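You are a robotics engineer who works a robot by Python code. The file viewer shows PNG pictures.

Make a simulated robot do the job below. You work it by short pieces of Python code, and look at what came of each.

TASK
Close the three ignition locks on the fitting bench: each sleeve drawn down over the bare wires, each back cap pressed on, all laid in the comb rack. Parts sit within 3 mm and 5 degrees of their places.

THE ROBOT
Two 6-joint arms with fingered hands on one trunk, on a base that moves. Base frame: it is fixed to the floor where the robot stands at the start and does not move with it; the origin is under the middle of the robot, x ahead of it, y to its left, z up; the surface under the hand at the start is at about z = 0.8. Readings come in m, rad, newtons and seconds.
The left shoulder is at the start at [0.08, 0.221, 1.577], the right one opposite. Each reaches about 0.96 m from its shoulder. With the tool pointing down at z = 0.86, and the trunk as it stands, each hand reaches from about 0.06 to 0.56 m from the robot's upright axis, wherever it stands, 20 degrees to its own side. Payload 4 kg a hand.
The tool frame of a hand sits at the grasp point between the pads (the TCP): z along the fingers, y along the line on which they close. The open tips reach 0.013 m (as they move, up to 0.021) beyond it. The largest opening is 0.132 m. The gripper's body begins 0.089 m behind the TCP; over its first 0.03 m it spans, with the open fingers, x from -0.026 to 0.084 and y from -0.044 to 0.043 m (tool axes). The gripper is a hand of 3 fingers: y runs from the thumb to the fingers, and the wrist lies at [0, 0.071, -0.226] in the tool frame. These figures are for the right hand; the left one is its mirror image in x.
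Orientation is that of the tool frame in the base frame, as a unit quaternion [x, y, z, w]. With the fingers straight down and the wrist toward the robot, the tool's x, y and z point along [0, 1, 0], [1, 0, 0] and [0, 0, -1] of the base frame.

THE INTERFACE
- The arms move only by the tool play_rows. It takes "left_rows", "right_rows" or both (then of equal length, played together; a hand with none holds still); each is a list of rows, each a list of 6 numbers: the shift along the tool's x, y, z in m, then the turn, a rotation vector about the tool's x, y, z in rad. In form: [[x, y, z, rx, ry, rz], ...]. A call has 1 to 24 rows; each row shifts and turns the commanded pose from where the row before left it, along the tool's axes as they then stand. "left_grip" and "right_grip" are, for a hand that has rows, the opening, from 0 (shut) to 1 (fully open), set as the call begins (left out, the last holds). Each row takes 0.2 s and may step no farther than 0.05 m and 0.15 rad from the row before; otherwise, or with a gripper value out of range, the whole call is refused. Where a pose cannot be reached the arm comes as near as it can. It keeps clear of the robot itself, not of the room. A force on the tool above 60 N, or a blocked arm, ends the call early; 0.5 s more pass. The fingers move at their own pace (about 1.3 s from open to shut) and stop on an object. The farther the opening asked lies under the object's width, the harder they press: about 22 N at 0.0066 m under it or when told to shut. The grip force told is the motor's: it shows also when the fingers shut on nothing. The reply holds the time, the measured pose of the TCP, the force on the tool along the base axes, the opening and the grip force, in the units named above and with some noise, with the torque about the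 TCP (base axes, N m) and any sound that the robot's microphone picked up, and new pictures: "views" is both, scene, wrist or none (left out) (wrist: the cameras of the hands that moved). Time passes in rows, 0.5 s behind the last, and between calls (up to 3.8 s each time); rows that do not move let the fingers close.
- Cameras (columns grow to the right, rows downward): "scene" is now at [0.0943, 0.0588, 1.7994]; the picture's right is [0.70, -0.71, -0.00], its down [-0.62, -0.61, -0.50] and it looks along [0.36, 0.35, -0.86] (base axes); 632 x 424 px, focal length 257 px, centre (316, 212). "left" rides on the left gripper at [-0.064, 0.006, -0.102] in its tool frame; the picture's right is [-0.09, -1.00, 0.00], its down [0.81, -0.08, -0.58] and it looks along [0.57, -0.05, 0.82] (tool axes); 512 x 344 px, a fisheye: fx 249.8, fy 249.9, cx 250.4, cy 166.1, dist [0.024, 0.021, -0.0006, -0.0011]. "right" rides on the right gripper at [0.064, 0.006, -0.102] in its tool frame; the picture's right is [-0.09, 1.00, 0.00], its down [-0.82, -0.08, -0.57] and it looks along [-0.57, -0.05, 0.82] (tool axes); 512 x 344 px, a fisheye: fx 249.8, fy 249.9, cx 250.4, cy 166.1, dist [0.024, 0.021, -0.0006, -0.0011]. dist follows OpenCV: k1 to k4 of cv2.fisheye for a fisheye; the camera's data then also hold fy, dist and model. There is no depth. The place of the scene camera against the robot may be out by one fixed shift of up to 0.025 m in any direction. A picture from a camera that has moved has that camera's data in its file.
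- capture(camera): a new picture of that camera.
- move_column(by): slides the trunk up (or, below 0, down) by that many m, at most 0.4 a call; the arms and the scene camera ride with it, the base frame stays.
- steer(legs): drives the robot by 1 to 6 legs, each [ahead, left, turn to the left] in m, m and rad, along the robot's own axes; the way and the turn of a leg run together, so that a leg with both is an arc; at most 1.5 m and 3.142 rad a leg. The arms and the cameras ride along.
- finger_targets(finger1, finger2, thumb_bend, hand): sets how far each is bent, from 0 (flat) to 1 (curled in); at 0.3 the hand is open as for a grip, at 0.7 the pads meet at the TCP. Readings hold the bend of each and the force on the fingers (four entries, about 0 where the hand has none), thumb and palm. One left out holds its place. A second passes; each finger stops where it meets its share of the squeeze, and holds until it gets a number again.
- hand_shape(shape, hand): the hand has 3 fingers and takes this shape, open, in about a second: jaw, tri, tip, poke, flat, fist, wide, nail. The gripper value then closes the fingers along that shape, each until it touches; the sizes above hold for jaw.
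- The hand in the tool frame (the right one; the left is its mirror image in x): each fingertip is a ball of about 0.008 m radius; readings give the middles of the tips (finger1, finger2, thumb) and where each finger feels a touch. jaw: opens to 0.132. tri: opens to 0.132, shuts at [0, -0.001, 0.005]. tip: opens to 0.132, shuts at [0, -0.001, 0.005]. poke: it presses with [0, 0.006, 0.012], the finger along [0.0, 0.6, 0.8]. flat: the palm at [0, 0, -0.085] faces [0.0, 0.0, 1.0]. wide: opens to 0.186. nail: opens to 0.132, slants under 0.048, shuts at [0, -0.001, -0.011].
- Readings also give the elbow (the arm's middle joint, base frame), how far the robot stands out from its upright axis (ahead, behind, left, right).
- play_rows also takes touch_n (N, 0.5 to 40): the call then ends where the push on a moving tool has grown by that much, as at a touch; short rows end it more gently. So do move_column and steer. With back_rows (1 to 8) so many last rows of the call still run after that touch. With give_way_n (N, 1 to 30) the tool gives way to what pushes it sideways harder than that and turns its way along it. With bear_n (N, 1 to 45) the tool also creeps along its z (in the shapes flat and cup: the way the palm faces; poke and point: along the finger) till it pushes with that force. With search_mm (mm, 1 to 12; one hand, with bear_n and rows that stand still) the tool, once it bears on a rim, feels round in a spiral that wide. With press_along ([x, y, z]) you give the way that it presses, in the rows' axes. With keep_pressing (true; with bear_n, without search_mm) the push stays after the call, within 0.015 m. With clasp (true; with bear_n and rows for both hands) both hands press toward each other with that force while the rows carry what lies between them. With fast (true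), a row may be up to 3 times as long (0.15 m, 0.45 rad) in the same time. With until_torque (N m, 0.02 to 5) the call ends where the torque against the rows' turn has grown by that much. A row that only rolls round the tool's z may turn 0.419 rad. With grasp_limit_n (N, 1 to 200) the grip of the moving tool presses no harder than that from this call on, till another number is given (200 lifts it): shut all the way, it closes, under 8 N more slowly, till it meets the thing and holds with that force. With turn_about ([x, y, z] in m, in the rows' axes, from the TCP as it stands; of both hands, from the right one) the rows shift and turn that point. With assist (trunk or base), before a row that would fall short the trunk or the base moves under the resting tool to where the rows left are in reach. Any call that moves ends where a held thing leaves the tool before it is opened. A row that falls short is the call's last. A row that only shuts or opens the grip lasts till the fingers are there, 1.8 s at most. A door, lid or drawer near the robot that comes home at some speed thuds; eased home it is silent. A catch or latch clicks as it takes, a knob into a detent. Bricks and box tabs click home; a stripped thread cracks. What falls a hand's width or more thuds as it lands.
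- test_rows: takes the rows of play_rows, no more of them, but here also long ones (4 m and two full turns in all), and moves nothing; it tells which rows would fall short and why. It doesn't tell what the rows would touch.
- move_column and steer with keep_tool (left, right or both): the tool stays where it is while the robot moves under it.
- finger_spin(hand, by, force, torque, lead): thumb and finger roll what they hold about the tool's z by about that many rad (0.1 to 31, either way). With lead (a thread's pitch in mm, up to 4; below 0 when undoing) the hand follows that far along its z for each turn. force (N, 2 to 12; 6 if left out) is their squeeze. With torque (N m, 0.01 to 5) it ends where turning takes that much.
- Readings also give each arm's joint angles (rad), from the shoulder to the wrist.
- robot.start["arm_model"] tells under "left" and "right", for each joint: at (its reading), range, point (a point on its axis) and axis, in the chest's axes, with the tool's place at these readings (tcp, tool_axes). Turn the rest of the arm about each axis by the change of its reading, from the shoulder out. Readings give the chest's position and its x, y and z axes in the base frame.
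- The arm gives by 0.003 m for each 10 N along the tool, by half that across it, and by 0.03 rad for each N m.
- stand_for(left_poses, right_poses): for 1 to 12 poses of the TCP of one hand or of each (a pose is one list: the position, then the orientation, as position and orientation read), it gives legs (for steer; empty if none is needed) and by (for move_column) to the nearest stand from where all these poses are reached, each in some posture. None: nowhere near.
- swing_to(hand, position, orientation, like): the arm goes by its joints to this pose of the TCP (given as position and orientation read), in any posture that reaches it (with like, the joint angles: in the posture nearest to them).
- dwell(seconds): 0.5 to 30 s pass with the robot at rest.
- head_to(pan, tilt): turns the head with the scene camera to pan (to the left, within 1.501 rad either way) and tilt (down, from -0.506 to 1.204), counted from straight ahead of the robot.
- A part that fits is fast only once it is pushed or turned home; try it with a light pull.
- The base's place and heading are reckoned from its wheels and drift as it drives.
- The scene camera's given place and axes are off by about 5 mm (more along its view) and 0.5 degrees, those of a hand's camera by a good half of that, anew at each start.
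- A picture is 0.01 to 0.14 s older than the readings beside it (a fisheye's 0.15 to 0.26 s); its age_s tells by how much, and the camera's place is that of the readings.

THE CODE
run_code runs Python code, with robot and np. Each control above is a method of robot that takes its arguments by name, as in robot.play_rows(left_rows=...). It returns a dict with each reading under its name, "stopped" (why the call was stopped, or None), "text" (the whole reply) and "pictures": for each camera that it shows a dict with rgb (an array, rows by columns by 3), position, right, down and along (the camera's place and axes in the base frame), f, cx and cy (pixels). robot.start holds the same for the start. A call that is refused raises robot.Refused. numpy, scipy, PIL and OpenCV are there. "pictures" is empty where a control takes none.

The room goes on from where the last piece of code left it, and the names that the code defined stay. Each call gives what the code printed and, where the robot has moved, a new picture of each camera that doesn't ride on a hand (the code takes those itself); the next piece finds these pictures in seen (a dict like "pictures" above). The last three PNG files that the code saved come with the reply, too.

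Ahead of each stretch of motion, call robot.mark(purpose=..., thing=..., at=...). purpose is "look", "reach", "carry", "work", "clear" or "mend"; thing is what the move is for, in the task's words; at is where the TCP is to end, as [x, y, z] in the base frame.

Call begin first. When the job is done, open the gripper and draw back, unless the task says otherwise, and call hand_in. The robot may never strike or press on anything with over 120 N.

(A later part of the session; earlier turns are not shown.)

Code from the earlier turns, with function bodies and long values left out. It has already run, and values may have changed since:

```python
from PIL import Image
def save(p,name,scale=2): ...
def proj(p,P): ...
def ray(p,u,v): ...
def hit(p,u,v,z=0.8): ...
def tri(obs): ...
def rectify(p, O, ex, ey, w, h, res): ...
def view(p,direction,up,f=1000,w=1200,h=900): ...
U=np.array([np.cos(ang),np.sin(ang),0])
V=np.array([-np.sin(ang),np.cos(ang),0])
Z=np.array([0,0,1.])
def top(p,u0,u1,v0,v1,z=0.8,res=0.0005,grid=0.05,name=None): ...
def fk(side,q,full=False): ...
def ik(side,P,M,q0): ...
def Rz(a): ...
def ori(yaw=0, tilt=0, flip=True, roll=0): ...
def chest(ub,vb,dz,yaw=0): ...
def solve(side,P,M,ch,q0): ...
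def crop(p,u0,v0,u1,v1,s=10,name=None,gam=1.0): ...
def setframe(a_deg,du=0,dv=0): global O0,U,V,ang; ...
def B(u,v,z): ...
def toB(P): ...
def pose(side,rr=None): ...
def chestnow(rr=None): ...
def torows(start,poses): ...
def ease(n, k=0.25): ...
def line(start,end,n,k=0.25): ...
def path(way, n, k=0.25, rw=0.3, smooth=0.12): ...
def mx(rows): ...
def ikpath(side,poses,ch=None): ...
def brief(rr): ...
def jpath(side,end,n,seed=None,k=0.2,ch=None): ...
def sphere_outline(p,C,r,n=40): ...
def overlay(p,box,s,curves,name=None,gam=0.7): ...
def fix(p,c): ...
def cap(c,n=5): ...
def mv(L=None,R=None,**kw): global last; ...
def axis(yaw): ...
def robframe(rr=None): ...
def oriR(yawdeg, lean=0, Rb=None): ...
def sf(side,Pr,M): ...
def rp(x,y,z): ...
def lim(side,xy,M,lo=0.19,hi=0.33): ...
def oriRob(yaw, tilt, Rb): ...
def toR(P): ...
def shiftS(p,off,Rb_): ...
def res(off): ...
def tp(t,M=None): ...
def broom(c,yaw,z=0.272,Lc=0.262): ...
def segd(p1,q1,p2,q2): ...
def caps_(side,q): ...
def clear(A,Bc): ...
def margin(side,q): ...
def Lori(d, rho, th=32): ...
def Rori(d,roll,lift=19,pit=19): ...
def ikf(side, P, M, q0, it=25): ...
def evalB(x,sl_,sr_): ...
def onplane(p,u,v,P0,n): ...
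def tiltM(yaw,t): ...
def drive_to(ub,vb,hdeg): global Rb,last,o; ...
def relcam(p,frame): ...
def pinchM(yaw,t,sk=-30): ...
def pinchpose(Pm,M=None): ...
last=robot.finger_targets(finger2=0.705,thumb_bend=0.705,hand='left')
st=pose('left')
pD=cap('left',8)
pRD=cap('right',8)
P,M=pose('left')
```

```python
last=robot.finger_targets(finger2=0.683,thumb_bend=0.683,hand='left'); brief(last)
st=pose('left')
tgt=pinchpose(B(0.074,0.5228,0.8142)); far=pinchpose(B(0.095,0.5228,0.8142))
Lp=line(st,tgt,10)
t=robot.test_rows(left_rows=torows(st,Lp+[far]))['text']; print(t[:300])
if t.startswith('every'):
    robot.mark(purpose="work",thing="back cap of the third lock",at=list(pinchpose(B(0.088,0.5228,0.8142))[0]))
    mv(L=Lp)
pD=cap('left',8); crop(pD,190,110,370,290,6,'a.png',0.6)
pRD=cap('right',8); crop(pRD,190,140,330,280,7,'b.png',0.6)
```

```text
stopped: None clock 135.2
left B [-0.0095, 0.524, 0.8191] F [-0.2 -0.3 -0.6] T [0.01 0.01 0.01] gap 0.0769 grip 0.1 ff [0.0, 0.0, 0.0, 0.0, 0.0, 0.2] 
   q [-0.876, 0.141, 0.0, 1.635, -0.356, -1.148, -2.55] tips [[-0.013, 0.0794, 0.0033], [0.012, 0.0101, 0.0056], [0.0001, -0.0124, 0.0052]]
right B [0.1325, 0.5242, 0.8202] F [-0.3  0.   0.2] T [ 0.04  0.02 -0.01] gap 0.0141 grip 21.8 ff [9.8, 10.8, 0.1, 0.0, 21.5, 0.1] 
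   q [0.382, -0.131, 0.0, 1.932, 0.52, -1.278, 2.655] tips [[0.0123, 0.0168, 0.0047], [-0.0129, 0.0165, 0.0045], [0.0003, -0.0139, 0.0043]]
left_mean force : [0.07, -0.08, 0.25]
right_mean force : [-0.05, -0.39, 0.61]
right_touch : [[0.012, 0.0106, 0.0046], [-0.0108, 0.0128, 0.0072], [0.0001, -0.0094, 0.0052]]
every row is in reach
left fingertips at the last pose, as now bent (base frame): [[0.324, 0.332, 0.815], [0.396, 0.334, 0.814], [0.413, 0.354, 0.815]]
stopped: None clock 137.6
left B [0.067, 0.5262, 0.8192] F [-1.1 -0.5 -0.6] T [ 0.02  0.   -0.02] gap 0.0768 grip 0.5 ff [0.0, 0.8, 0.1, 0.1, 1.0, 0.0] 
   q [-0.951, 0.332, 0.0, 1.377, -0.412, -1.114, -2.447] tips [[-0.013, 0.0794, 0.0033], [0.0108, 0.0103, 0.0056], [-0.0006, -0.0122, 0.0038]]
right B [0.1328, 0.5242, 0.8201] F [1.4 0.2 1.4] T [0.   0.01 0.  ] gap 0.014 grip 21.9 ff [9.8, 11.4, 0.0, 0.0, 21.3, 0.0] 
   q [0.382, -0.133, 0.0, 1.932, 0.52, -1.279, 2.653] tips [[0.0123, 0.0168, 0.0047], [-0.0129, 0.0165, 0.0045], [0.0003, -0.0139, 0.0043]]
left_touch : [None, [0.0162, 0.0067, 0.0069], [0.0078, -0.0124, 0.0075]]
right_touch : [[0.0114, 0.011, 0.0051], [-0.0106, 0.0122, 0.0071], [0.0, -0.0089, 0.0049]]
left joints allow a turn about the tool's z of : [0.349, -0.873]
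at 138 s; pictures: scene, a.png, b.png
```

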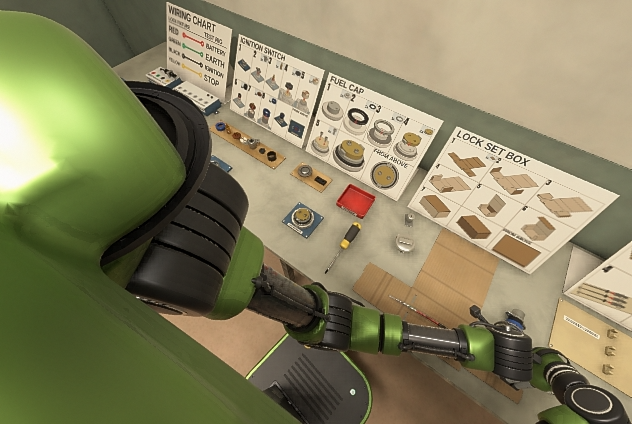

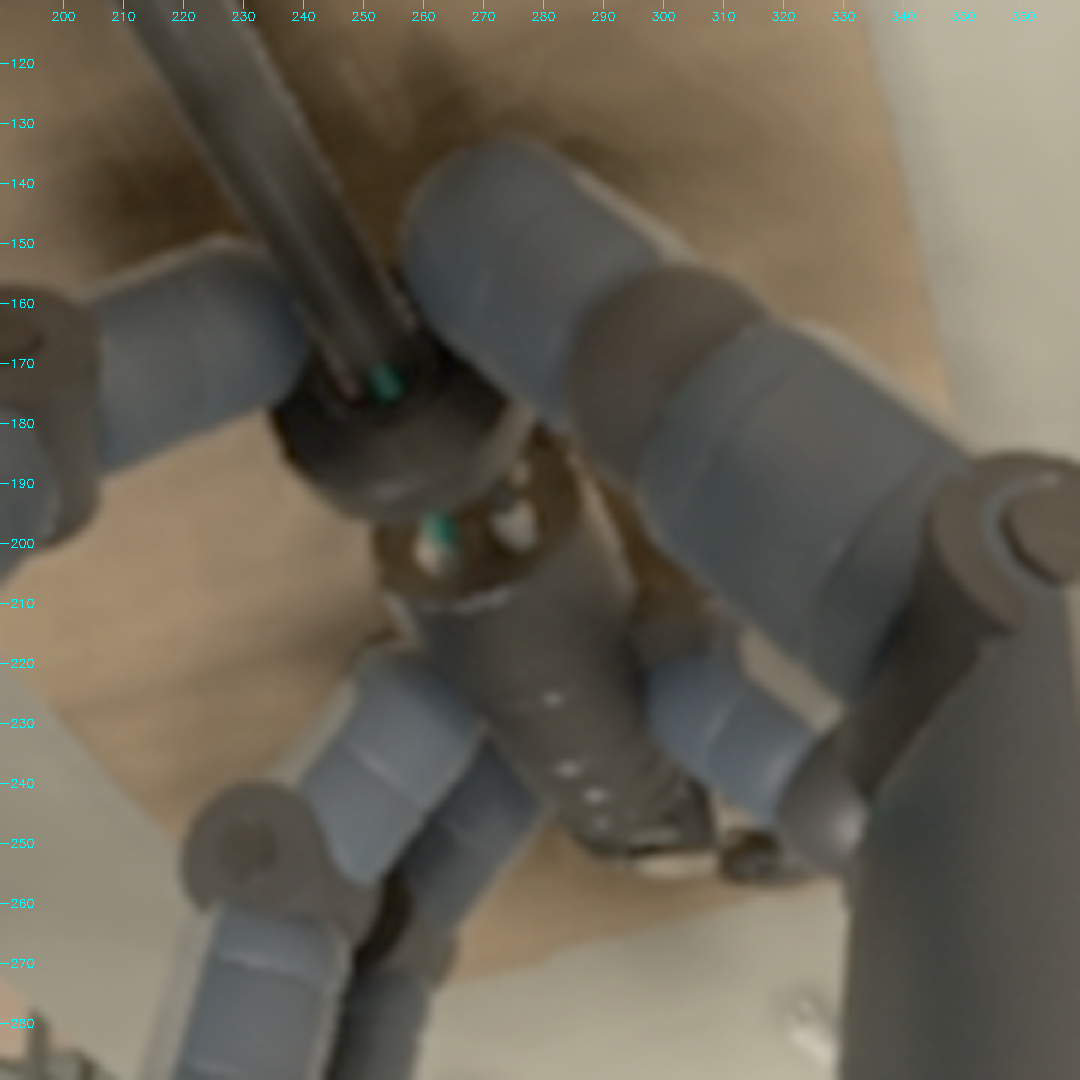

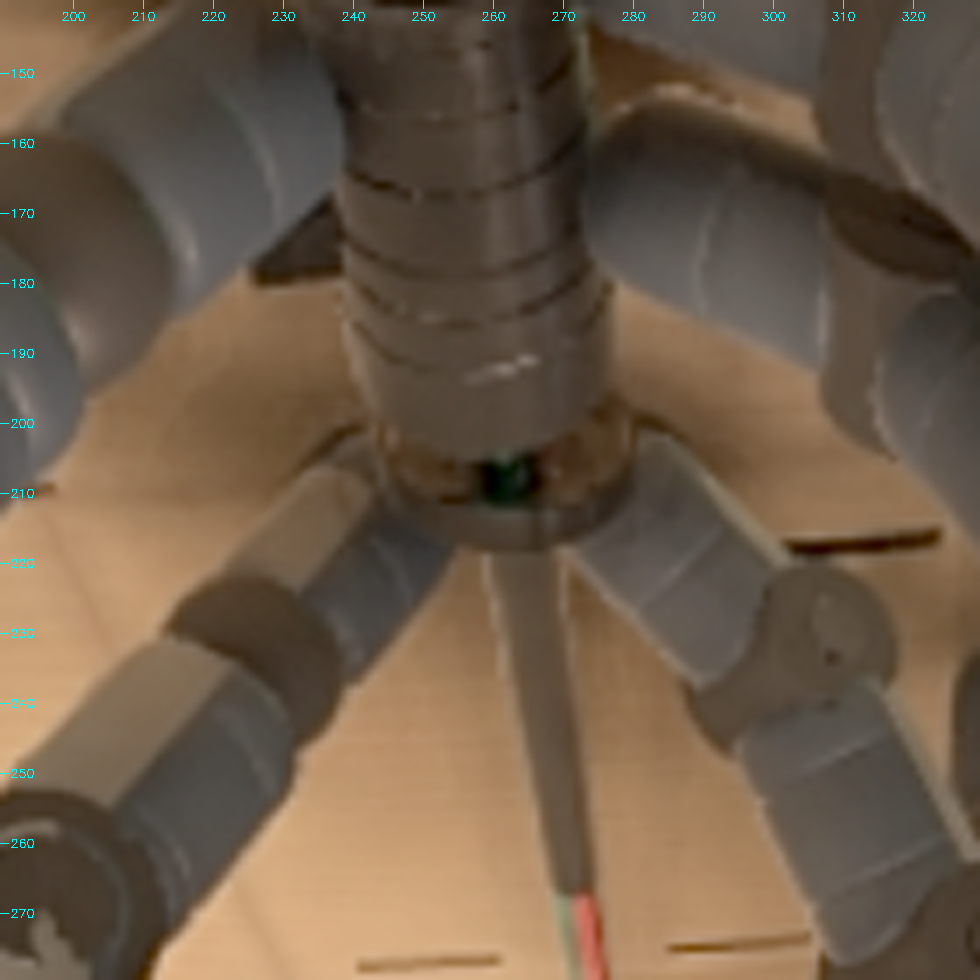

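```python
st=pose('left'); sr=pose('right')
mv(L=line(st,(st[0]+0.006*U+0.0015*Z,st[1]),3),R=line(sr,(sr[0]+0.002*Z,sr[1]),3))
st=pose('left')
mv(L=[(st[0]+0.0015*(i+1)*U,st[1]) for i in range(14)],touch_n=15)
pD=cap('left',8); crop(pD,190,110,370,290,6,'a.png',0.6)
pRD=cap('right',8); crop(pRD,190,120,330,260,7,'b.png',0.6)
```

```text
stopped: None clock 138.6
left B [0.0733, 0.5263, 0.822] F [-0.   0.6  0.4] T [0.   0.01 0.01] gap 0.0768 grip 0.3 ff [0.1, 0.5, 0.0, 0.1, 0.9, 0.0] 
   q [-0.956, 0.347, 0.0, 1.36, -0.417, -1.114, -2.438] tips [[-0.013, 0.0794, 0.0033], [0.0123, 0.012, 0.006], [-0.0006, -0.0122, 0.0038]]
right B [0.1333, 0.5245, 0.8216] F [ 0.4 -0.5 -0.7] T [-0.01  0.01 -0.02] gap 0.0137 grip 22.2 ff [9.8, 10.3, 0.1, 0.0, 21.0, 0.0] 
   q [0.382, -0.131, 0.0, 1.936, 0.52, -1.283, 2.655] tips [[0.0123, 0.0168, 0.0047], [-0.0129, 0.0165, 0.0045], [0.0003, -0.0139, 0.0043]]
left_touch : [None, [0.0163, 0.0081, 0.0097], [0.0062, -0.0136, 0.0095]]
right_touch : [[0.0128, 0.0112, 0.0048], [-0.0112, 0.0119, 0.0071], [0.0009, -0.009, 0.0049]]
left joints allow a turn about the tool's z of : [0.349, -0.873]
right joints allow a turn about the tool's z of : [0.175, -1.222]
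stopped: stopped in row 4 (left hand): the held thing left the tool; the commanded pose is now the measured one clock 139.8
left B [0.0767, 0.5259, 0.8203] F [-1.6  1.   2.6] T [ 0.03 -0.02  0.  ] gap 0.0765 grip 1.2 ff [0.0, 0.5, 0.1, 0.0, 2.3, 0.1] 
   q [-0.96, 0.353, 0.0, 1.353, -0.419, -1.114, -2.435] tips [[-0.013, 0.0794, 0.0033], [0.0123, 0.012, 0.006], [-0.0005, -0.0118, 0.0047]]
right B [0.1334, 0.5246, 0.8215] F [ 1.8 -0.3 -0.3] T [-0.02 -0.    0.  ] gap 0.0137 grip 22.4 ff [9.8, 10.3, 0.0, 0.0, 21.0, 0.0] 
   q [0.382, -0.131, 0.0, 1.936, 0.518, -1.283, 2.655] tips [[0.0123, 0.0168, 0.0047], [-0.0129, 0.0165, 0.0045], [0.0003, -0.0139, 0.0043]]
left_touch : [None, [0.0141, 0.0082, 0.0107], [0.0056, -0.0133, 0.0108]]
right_touch : [[0.0125, 0.0115, 0.0051], [-0.0107, 0.012, 0.0069], [0.0004, -0.0092, 0.0049]]
left joints allow a turn about the tool's z of : [0.349, -0.698]
stopped in row 4 (left hand) : the held thing left the tool; the commanded pose is now the measured one
at 140 s; pictures: scene, a.png, b.png
```

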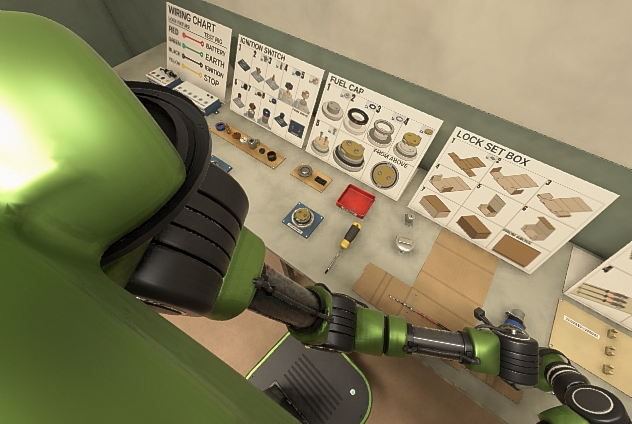

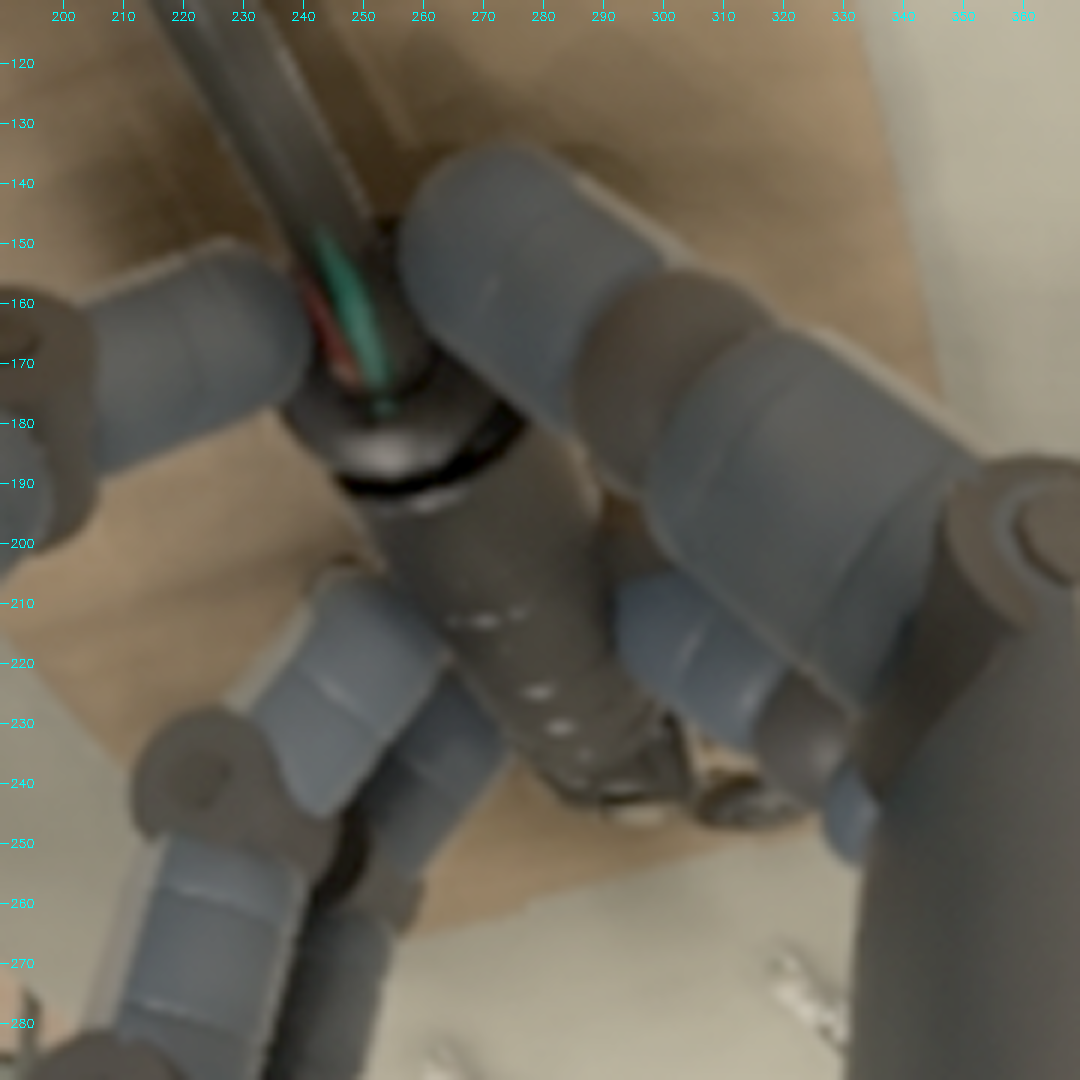

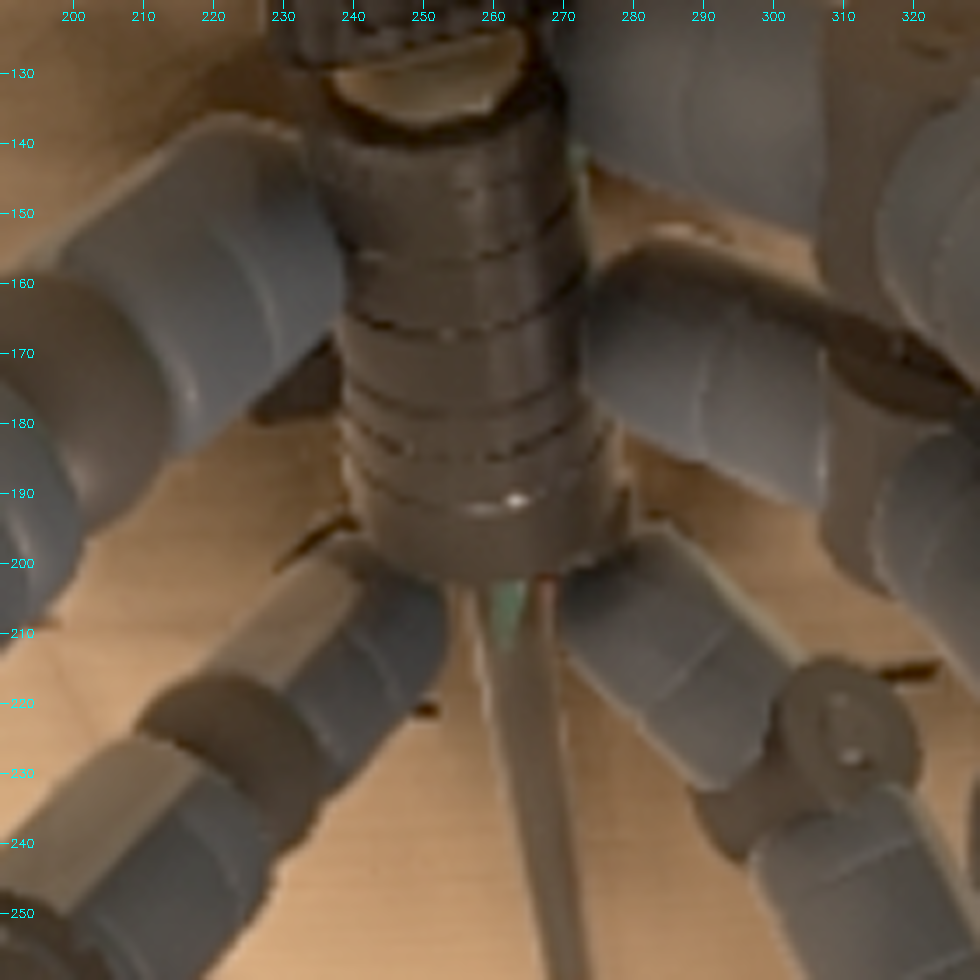

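```python
st=pose('left')
mv(L=[(st[0]+0.001*(i+1)*U,st[1]) for i in range(12)],touch_n=15)
pD=cap('left',8); crop(pD,190,110,370,290,6,'a.png',0.6)
pRD=cap('right',8); crop(pRD,190,120,330,260,7,'b.png',0.6)
```

```text
stopped: stopped in row 3 (left hand): the held thing left the tool; the commanded pose is now the measured one clock 140.9
left B [0.0763, 0.5241, 0.8223] F [-0.4  0.3  0.4] T [-0.    0.04  0.01] gap 0.0778 grip 0.1 ff [0.0, 0.0, 0.0, 0.0, 0.0, 0.0] 
   q [-0.962, 0.354, 0.0, 1.349, -0.421, -1.112, -2.433] tips [[-0.013, 0.0794, 0.0033], [0.012, 0.0116, 0.0051], [-0.0003, -0.0129, 0.0037]]
right B [0.1332, 0.5246, 0.8215] F [-0.4  0.6 -0.2] T [ 0.01 -0.02 -0.03] gap 0.0137 grip 22.2 ff [9.7, 10.0, 0.1, 0.1, 21.0, 0.0] 
   q [0.382, -0.131, 0.0, 1.936, 0.518, -1.283, 2.656] tips [[0.0123, 0.0168, 0.0047], [-0.0129, 0.0165, 0.0045], [0.0003, -0.0139, 0.0043]]
right_touch : [[0.012, 0.0112, 0.0049], [-0.0113, 0.0115, 0.0064], [0.0002, -0.0094, 0.0049]]
left joints allow a turn about the tool's z of : [0.349, -0.698]
stopped in row 3 (left hand) : the held thing left the tool; the commanded pose is now the measured one
at 141 s; pictures: scene, a.png, b.png
```

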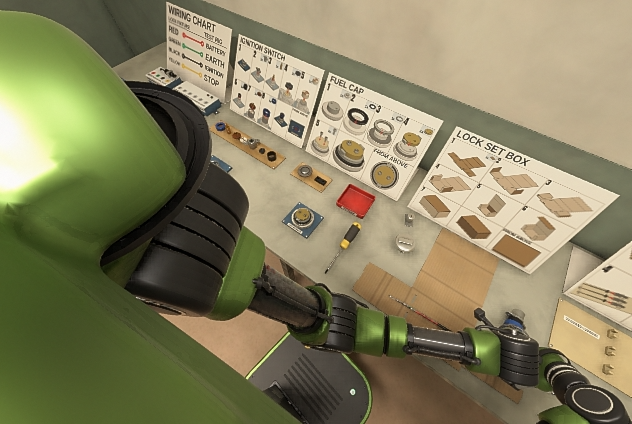

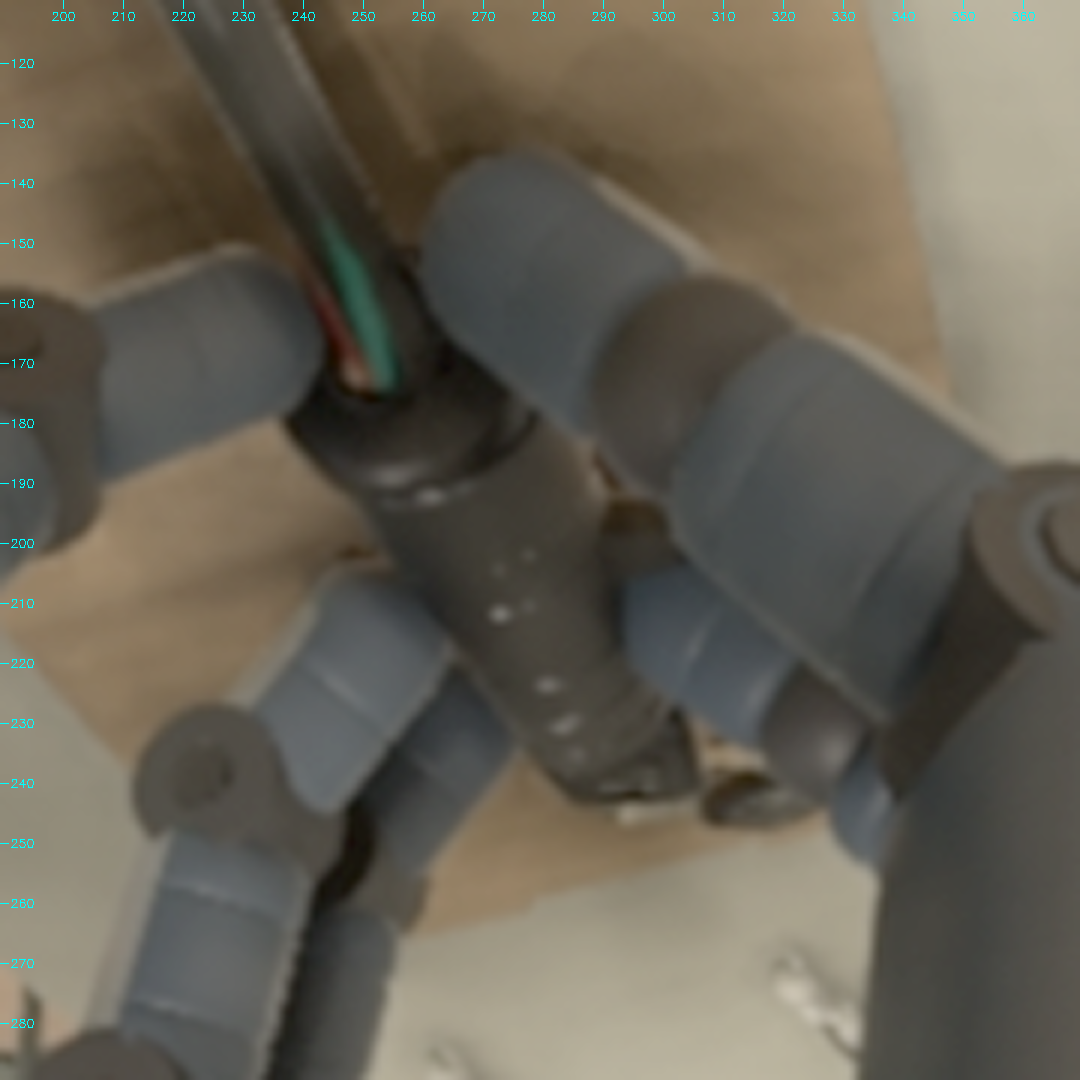

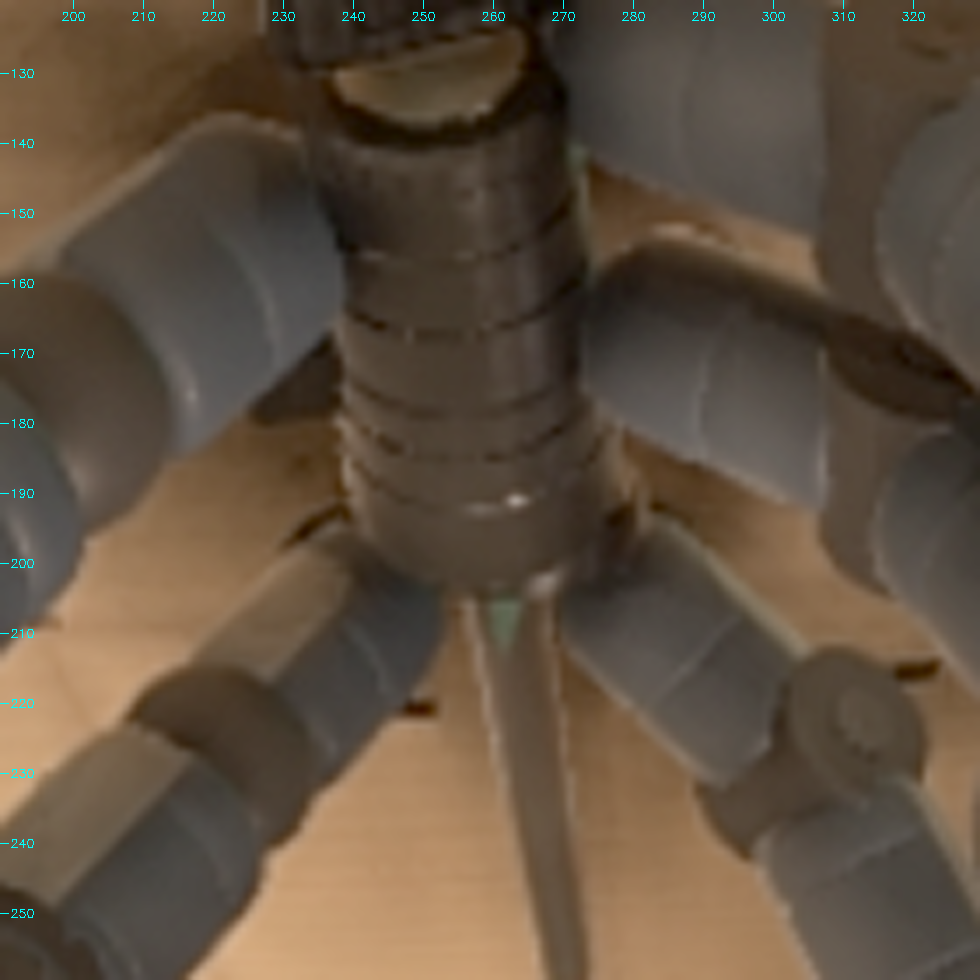

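```python
st=pose('left')
w=[(st[0]-0.0012*Z,st[1]),(st[0]-0.0024*Z+0.0005*V,st[1])]
mv(L=w+[(w[-1][0]+0.0012*(i+1)*U,st[1]) for i in range(10)],touch_n=15)
pD=cap('left',8); crop(pD,190,110,370,290,6,'a.png',0.6)
pRD=cap('right',8); crop(pRD,190,120,330,260,7,'b.png',0.6)
```

```text
stopped: None clock 143.8
left B [0.0864, 0.5278, 0.8198] F [-4.3  1.4  1.4] T [-0.   -0.01 -0.03] gap 0.0773 grip 2.6 ff [0.1, 3.0, 0.1, 0.1, 1.9, 0.0] 
   q [-0.967, 0.386, 0.0, 1.295, -0.429, -1.098, -2.417] tips [[-0.013, 0.0794, 0.0033], [0.0125, 0.0117, 0.006], [-0.0007, -0.012, 0.0047]]
right B [0.1346, 0.5242, 0.8231] F [ 3.7 -0.6 -0.7] T [-0.01 -0.03  0.07] gap 0.0137 grip 21.8 ff [9.8, 10.9, 0.1, 0.0, 21.1, 0.1] 
   q [0.384, -0.131, 0.0, 1.936, 0.518, -1.285, 2.653] tips [[0.0123, 0.0168, 0.0047], [-0.0129, 0.0165, 0.0045], [0.0003, -0.0139, 0.0043]]
left_touch : [None, [0.0178, 0.0084, 0.0064], [0.0068, -0.0091, 0.0043]]
right_touch : [[0.0102, 0.0113, 0.0046], [-0.0115, 0.0116, 0.0073], [0.0, -0.0087, 0.0049]]
left joints allow a turn about the tool's z of : [0.349, -0.524]
at 144 s; pictures: scene, a.png, b.png
```

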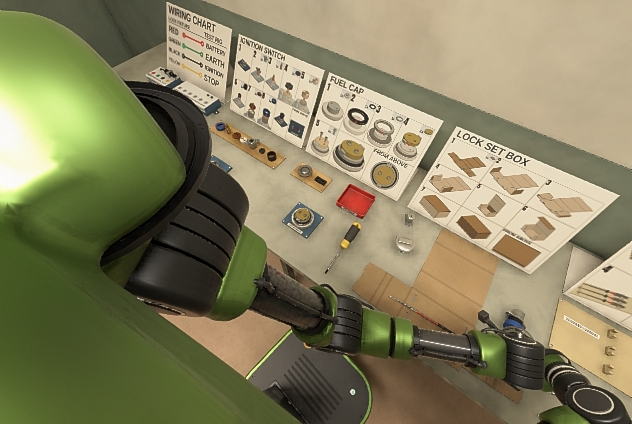

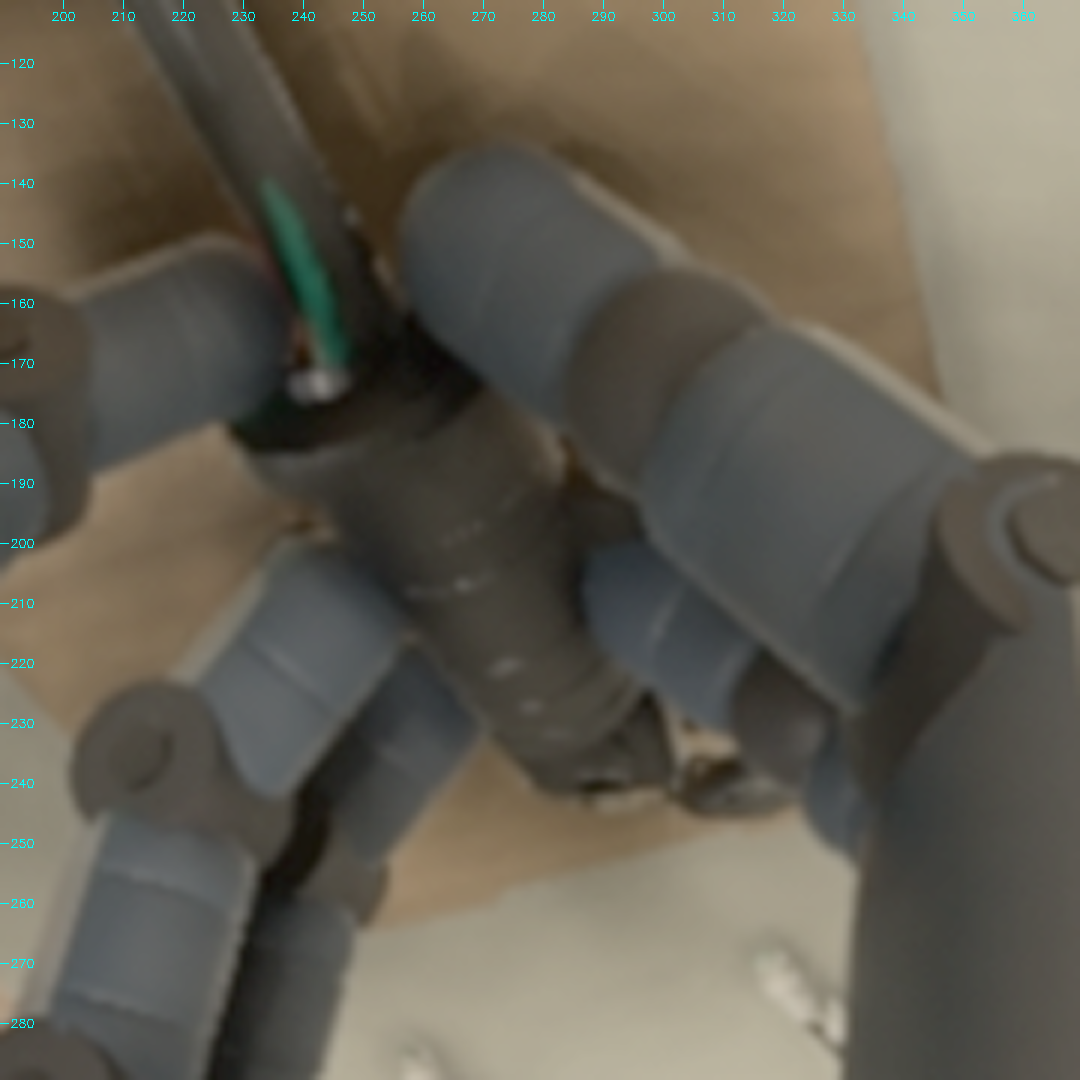

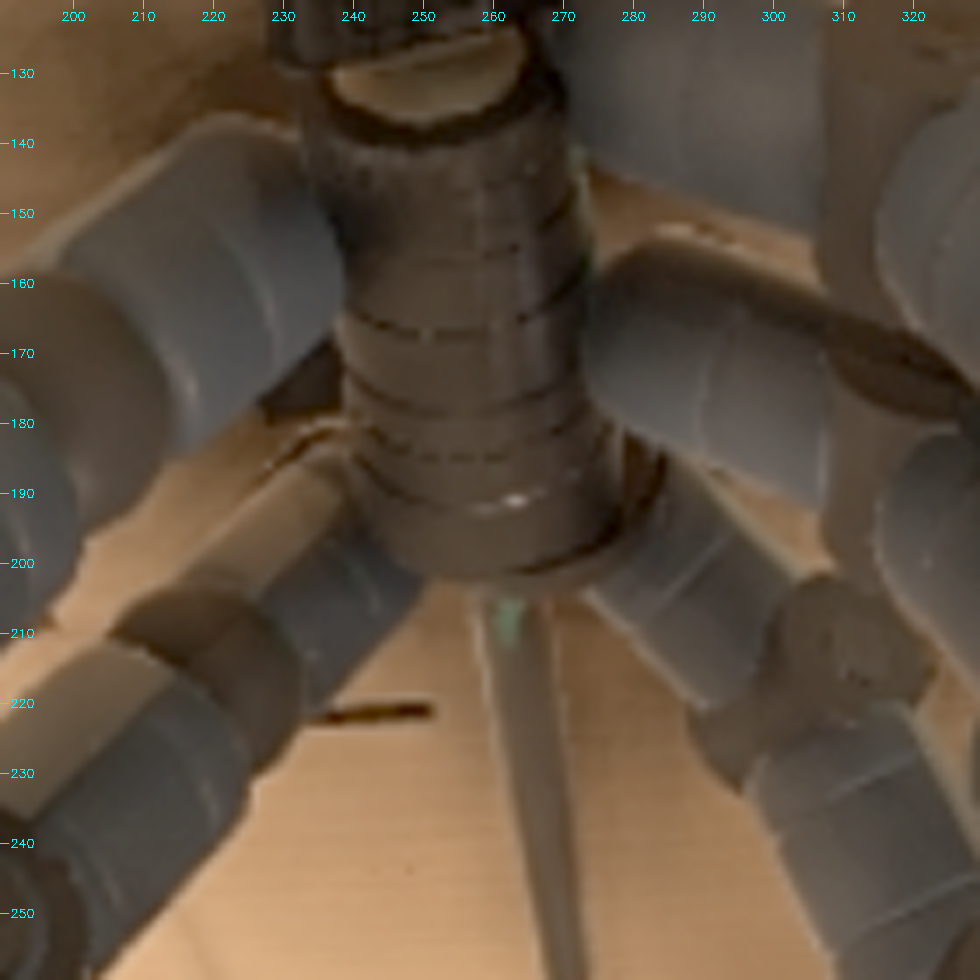

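```python
pD=cap('left',16); pRD=cap('right',16)
def circ(C,r,a=None):
    a=U if a is None else a; e1=np.cross(Z,a); e1/=np.linalg.norm(e1); e2=np.cross(a,e1); t=np.linspace(0,2*np.pi,48)
    return C+r*(np.cos(t)[:,None]*e1+np.sin(t)[:,None]*e2)
def enh(p,box,s,lo=15,hi=110,name=None,curves=[]):
    q=dict(p); a=np.clip((p['rgb'].astype(float)-lo)/(hi-lo),0,1); q['rgb']=(255*a).astype(np.uint8)
    return overlay(q,box,s,curves,name,0.75)
root=B(0.1005,0.5235,0.815)
enh(pD,(215,130,300,215),13,5,100,'a.png')
enh(pRD,(225,160,300,225),15,15,130,'b.png')
a=enh(pD,(215,130,300,215),8,5,100,None,[proj(pD,circ(root,0.011))]); b=enh(pRD,(220,150,305,235),8,15,130,None,[proj(pRD,circ(root,0.011))]); Image.fromarray(np.hstack([a,b])).save('c.png')
P,M=pose('left'); print([np.round(toB(P+M@np.array(t)),4) for t in last['left_fingertips'][1:]],[np.round(toB(P+M@np.array(t)),4) for t in last['left_touch'][1:]])
P,M=pose('right'); print([np.round(toB(P+M@np.array(t)),4) for t in last['right_touch']])
```

```text
[array([0.092, 0.512, 0.814]), array([0.092, 0.539, 0.815])] [array([0.098, 0.512, 0.814]), array([0.097, 0.532, 0.816])]
[array([0.144, 0.513, 0.816]), array([0.122, 0.513, 0.818]), array([0.134, 0.533, 0.818])]
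at 144 s; pictures: a.png, b.png, c.png
```

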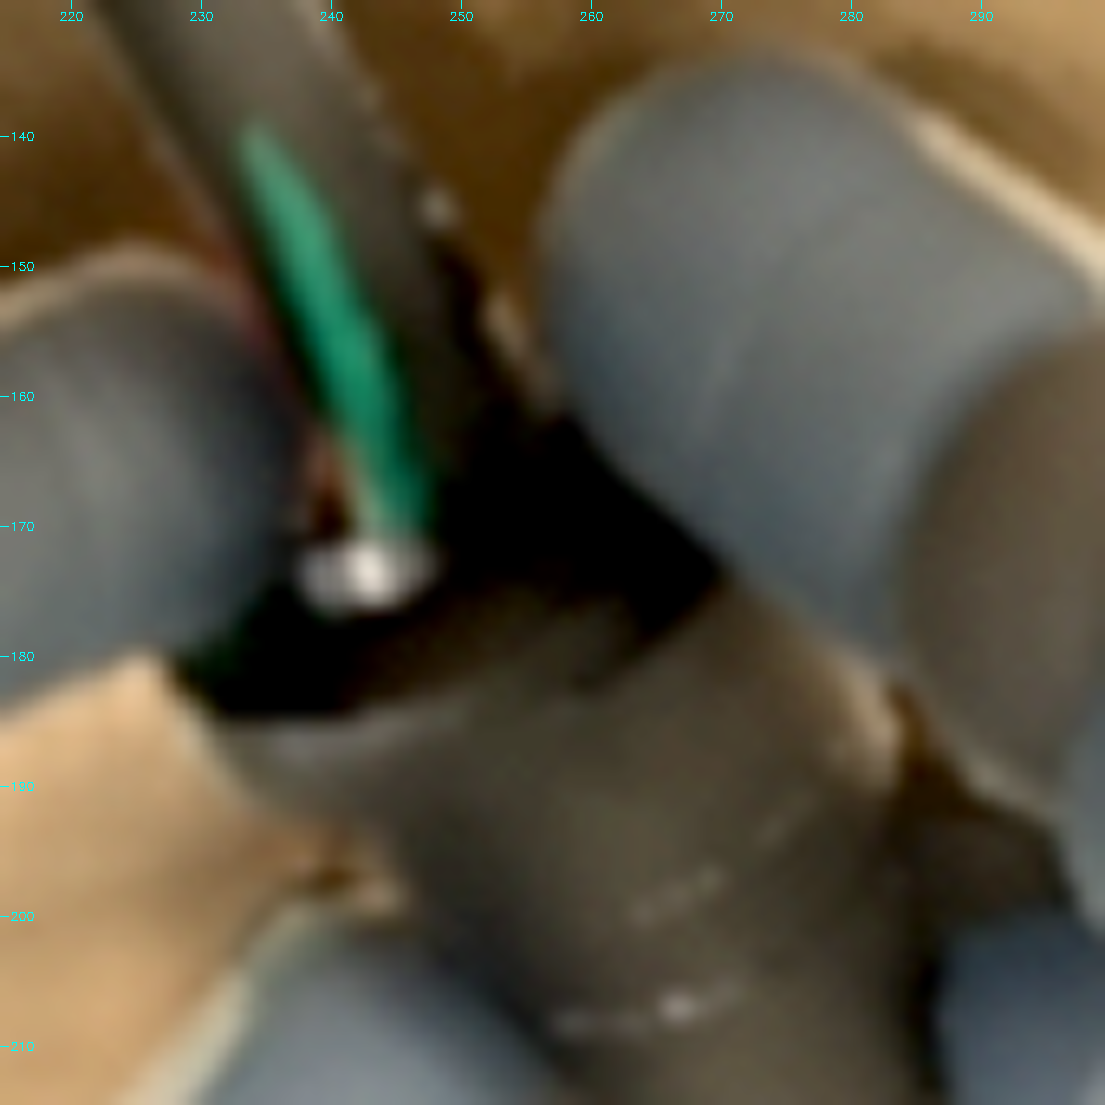

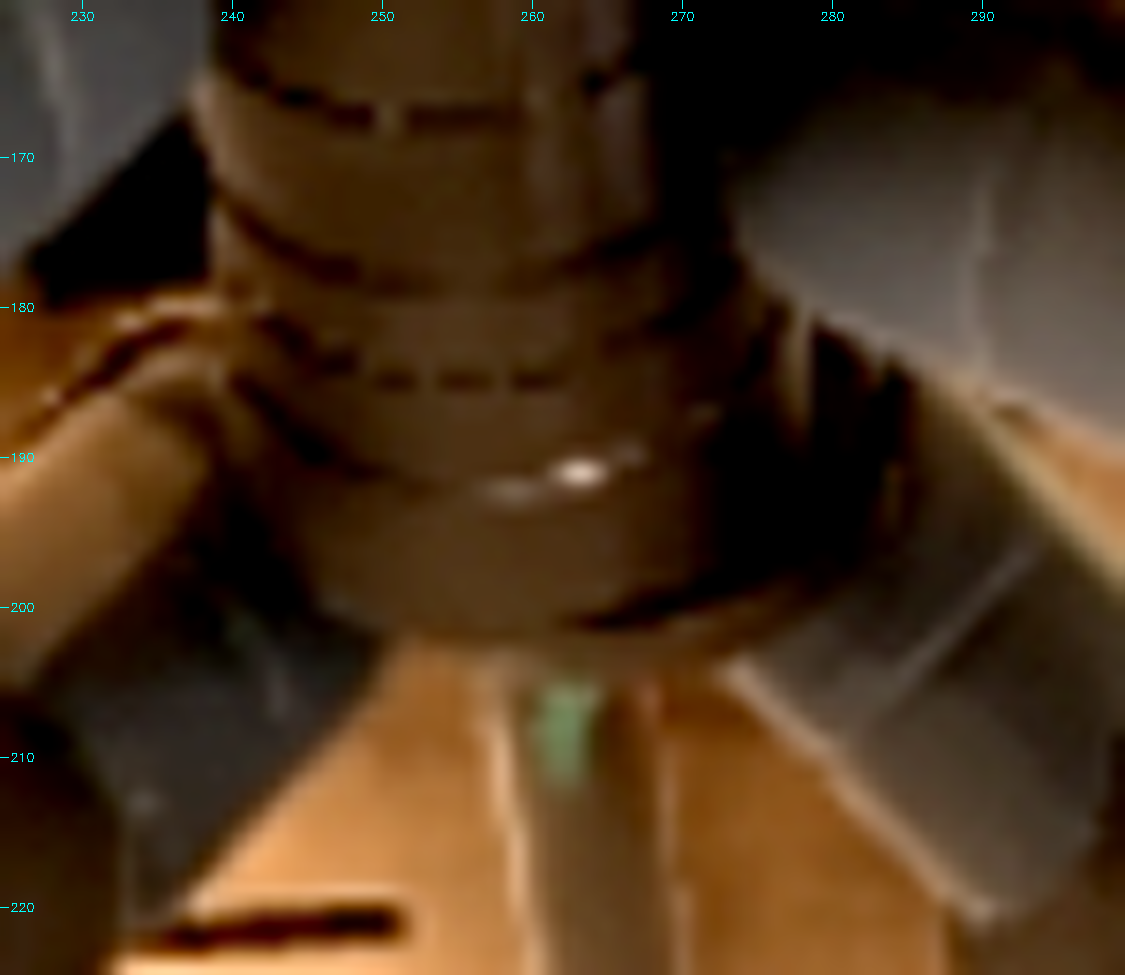

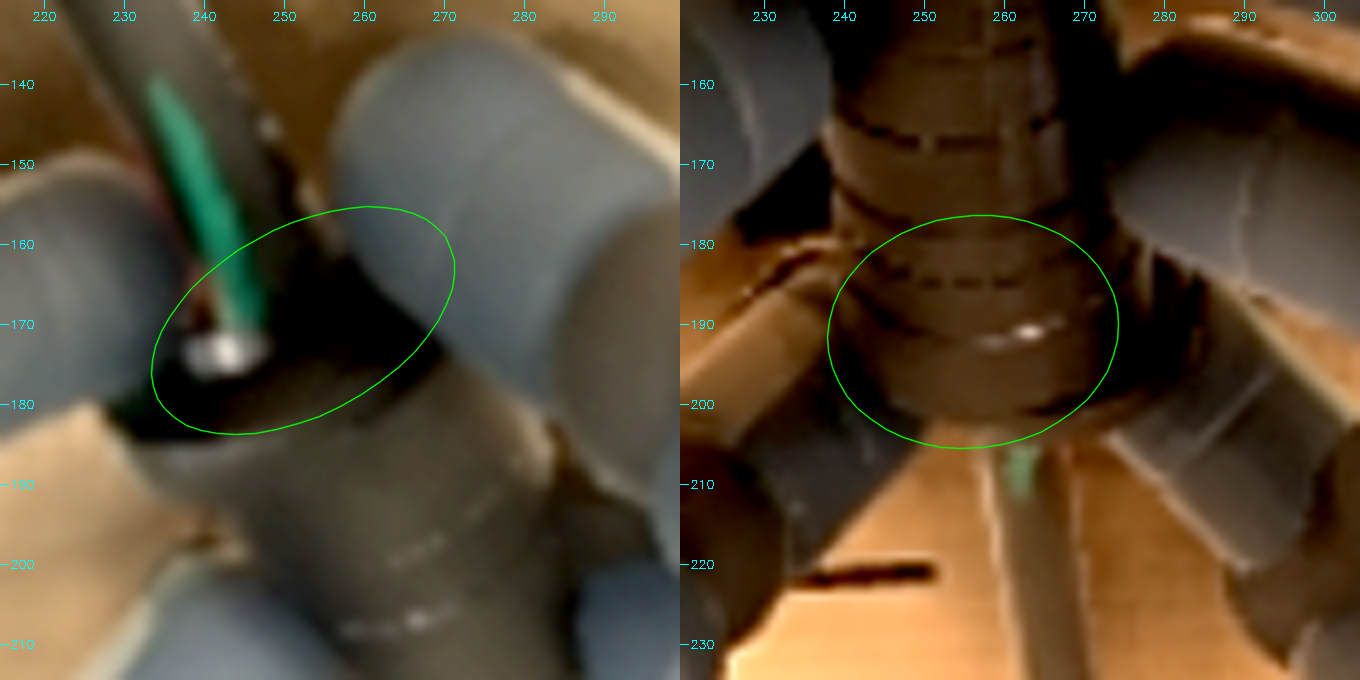

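```python
st=pose('left'); sr=pose('right')
MQ=pinchM(0,3,-18.5)
tgt=pinchpose(B(0.0985,0.5228,0.8138),MQ); far=pinchpose(B(0.106,0.5228,0.8138),MQ)
print(robot.test_rows(left_rows=torows(st,[tgt,far]),right_rows=torows(sr,[(sr[0]-0.0025*Z,sr[1])]*2))['text'][:250])
mv(L=line(st,(st[0]-0.0015*U-0.0015*V,st[1]),2),R=line(sr,(sr[0]-0.0025*Z,sr[1]),2))
last=robot.finger_targets(finger1=0.2,finger2=0.6,thumb_bend=0.6,hand='left'); brief(last)
pD=cap('left',12); pRD=cap('right',12)
enh(pD,(205,125,310,225),10,5,120,'a.png')
enh(pRD,(215,150,310,235),11,15,150,'b.png')
```

```text
every row is in reach
left fingertips at the last pose, as now bent (base frame): [[0.337, 0.306, 0.814], [0.407, 0.322, 0.813], [0.421, 0.345, 0.814]]
right fingertips at the last pose, as now bent (base frame): [[0.435, 0.301, 0.812], [0.416, 0.315
stopped: None clock 144.6
left B [0.086, 0.525, 0.8194] F [-2.9  0.9  0.2] T [0.   0.03 0.01] gap 0.0774 grip 1.7 ff [0.1, 2.0, 0.0, 0.2, 1.9, 0.1] 
   q [-0.967, 0.384, 0.0, 1.3, -0.429, -1.098, -2.417] tips [[-0.013, 0.0794, 0.0033], [0.0121, 0.0107, 0.0061], [0.0002, -0.0136, 0.0053]]
right B [0.1354, 0.5249, 0.8195] F [ 2.7 -1.9  2.2] T [-0.02 -0.01  0.08] gap 0.0137 grip 22.1 ff [9.6, 12.4, 0.0, 0.0, 21.3, 0.0] 
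   q [0.384, -0.129, 0.0, 1.93, 0.522, -1.281, 2.649] tips [[0.0123, 0.0168, 0.0047], [-0.0129, 0.0165, 0.0045], [0.0003, -0.0139, 0.0043]]
left_touch : [None, [0.0165, 0.0084, 0.0053], [0.0069, -0.0102, 0.0055]]
right_touch : [[0.011, 0.0112, 0.0057], [-0.0111, 0.0116, 0.007], [0.0, -0.0096, 0.0052]]
left joints allow a turn about the tool's z of : [0.349, -0.524]
right joints allow a turn about the tool's z of : [0.175, -1.222]
stopped: None clock 145.5
left B [0.0873, 0.526, 0.8196] F [ 0.2  0.2 -0.1] T [-0.01 -0.01  0.01] gap 0.097 grip 0.2 ff [0.0, 0.0, 0.0, 0.0, 0.1, 0.0] 
   q [-0.969, 0.384, 0.0, 1.299, -0.428, -1.096, -2.416] tips [[-0.0115, 0.0853, -0.0001], [0.0121, 0.0253, 0.0048], [-0.0002, -0.0266, 0.0039]]
right B [0.1351, 0.5248, 0.8195] F [ 0.8 -0.9  1.5] T [-0.03  0.03 -0.02] gap 0.0138 grip 21.3 ff [10.1, 11.3, 0.0, 0.1, 21.8, 0.0] 
   q [0.384, -0.131, 0.0, 1.93, 0.522, -1.279, 2.651] tips [[0.0123, 0.0168, 0.0047], [-0.0129, 0.0165, 0.0045], [0.0003, -0.0139, 0.0043]]
left_mean force : [-0.3, 0.8, 0.23]
right_mean force : [0.9, -1.49, 2.29]
right_touch : [[0.0118, 0.011, 0.0045], [-0.0115, 0.0121, 0.0071], [0.0, -0.0087, 0.0055]]
at 146 s; pictures: scene, a.png, b.png
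```

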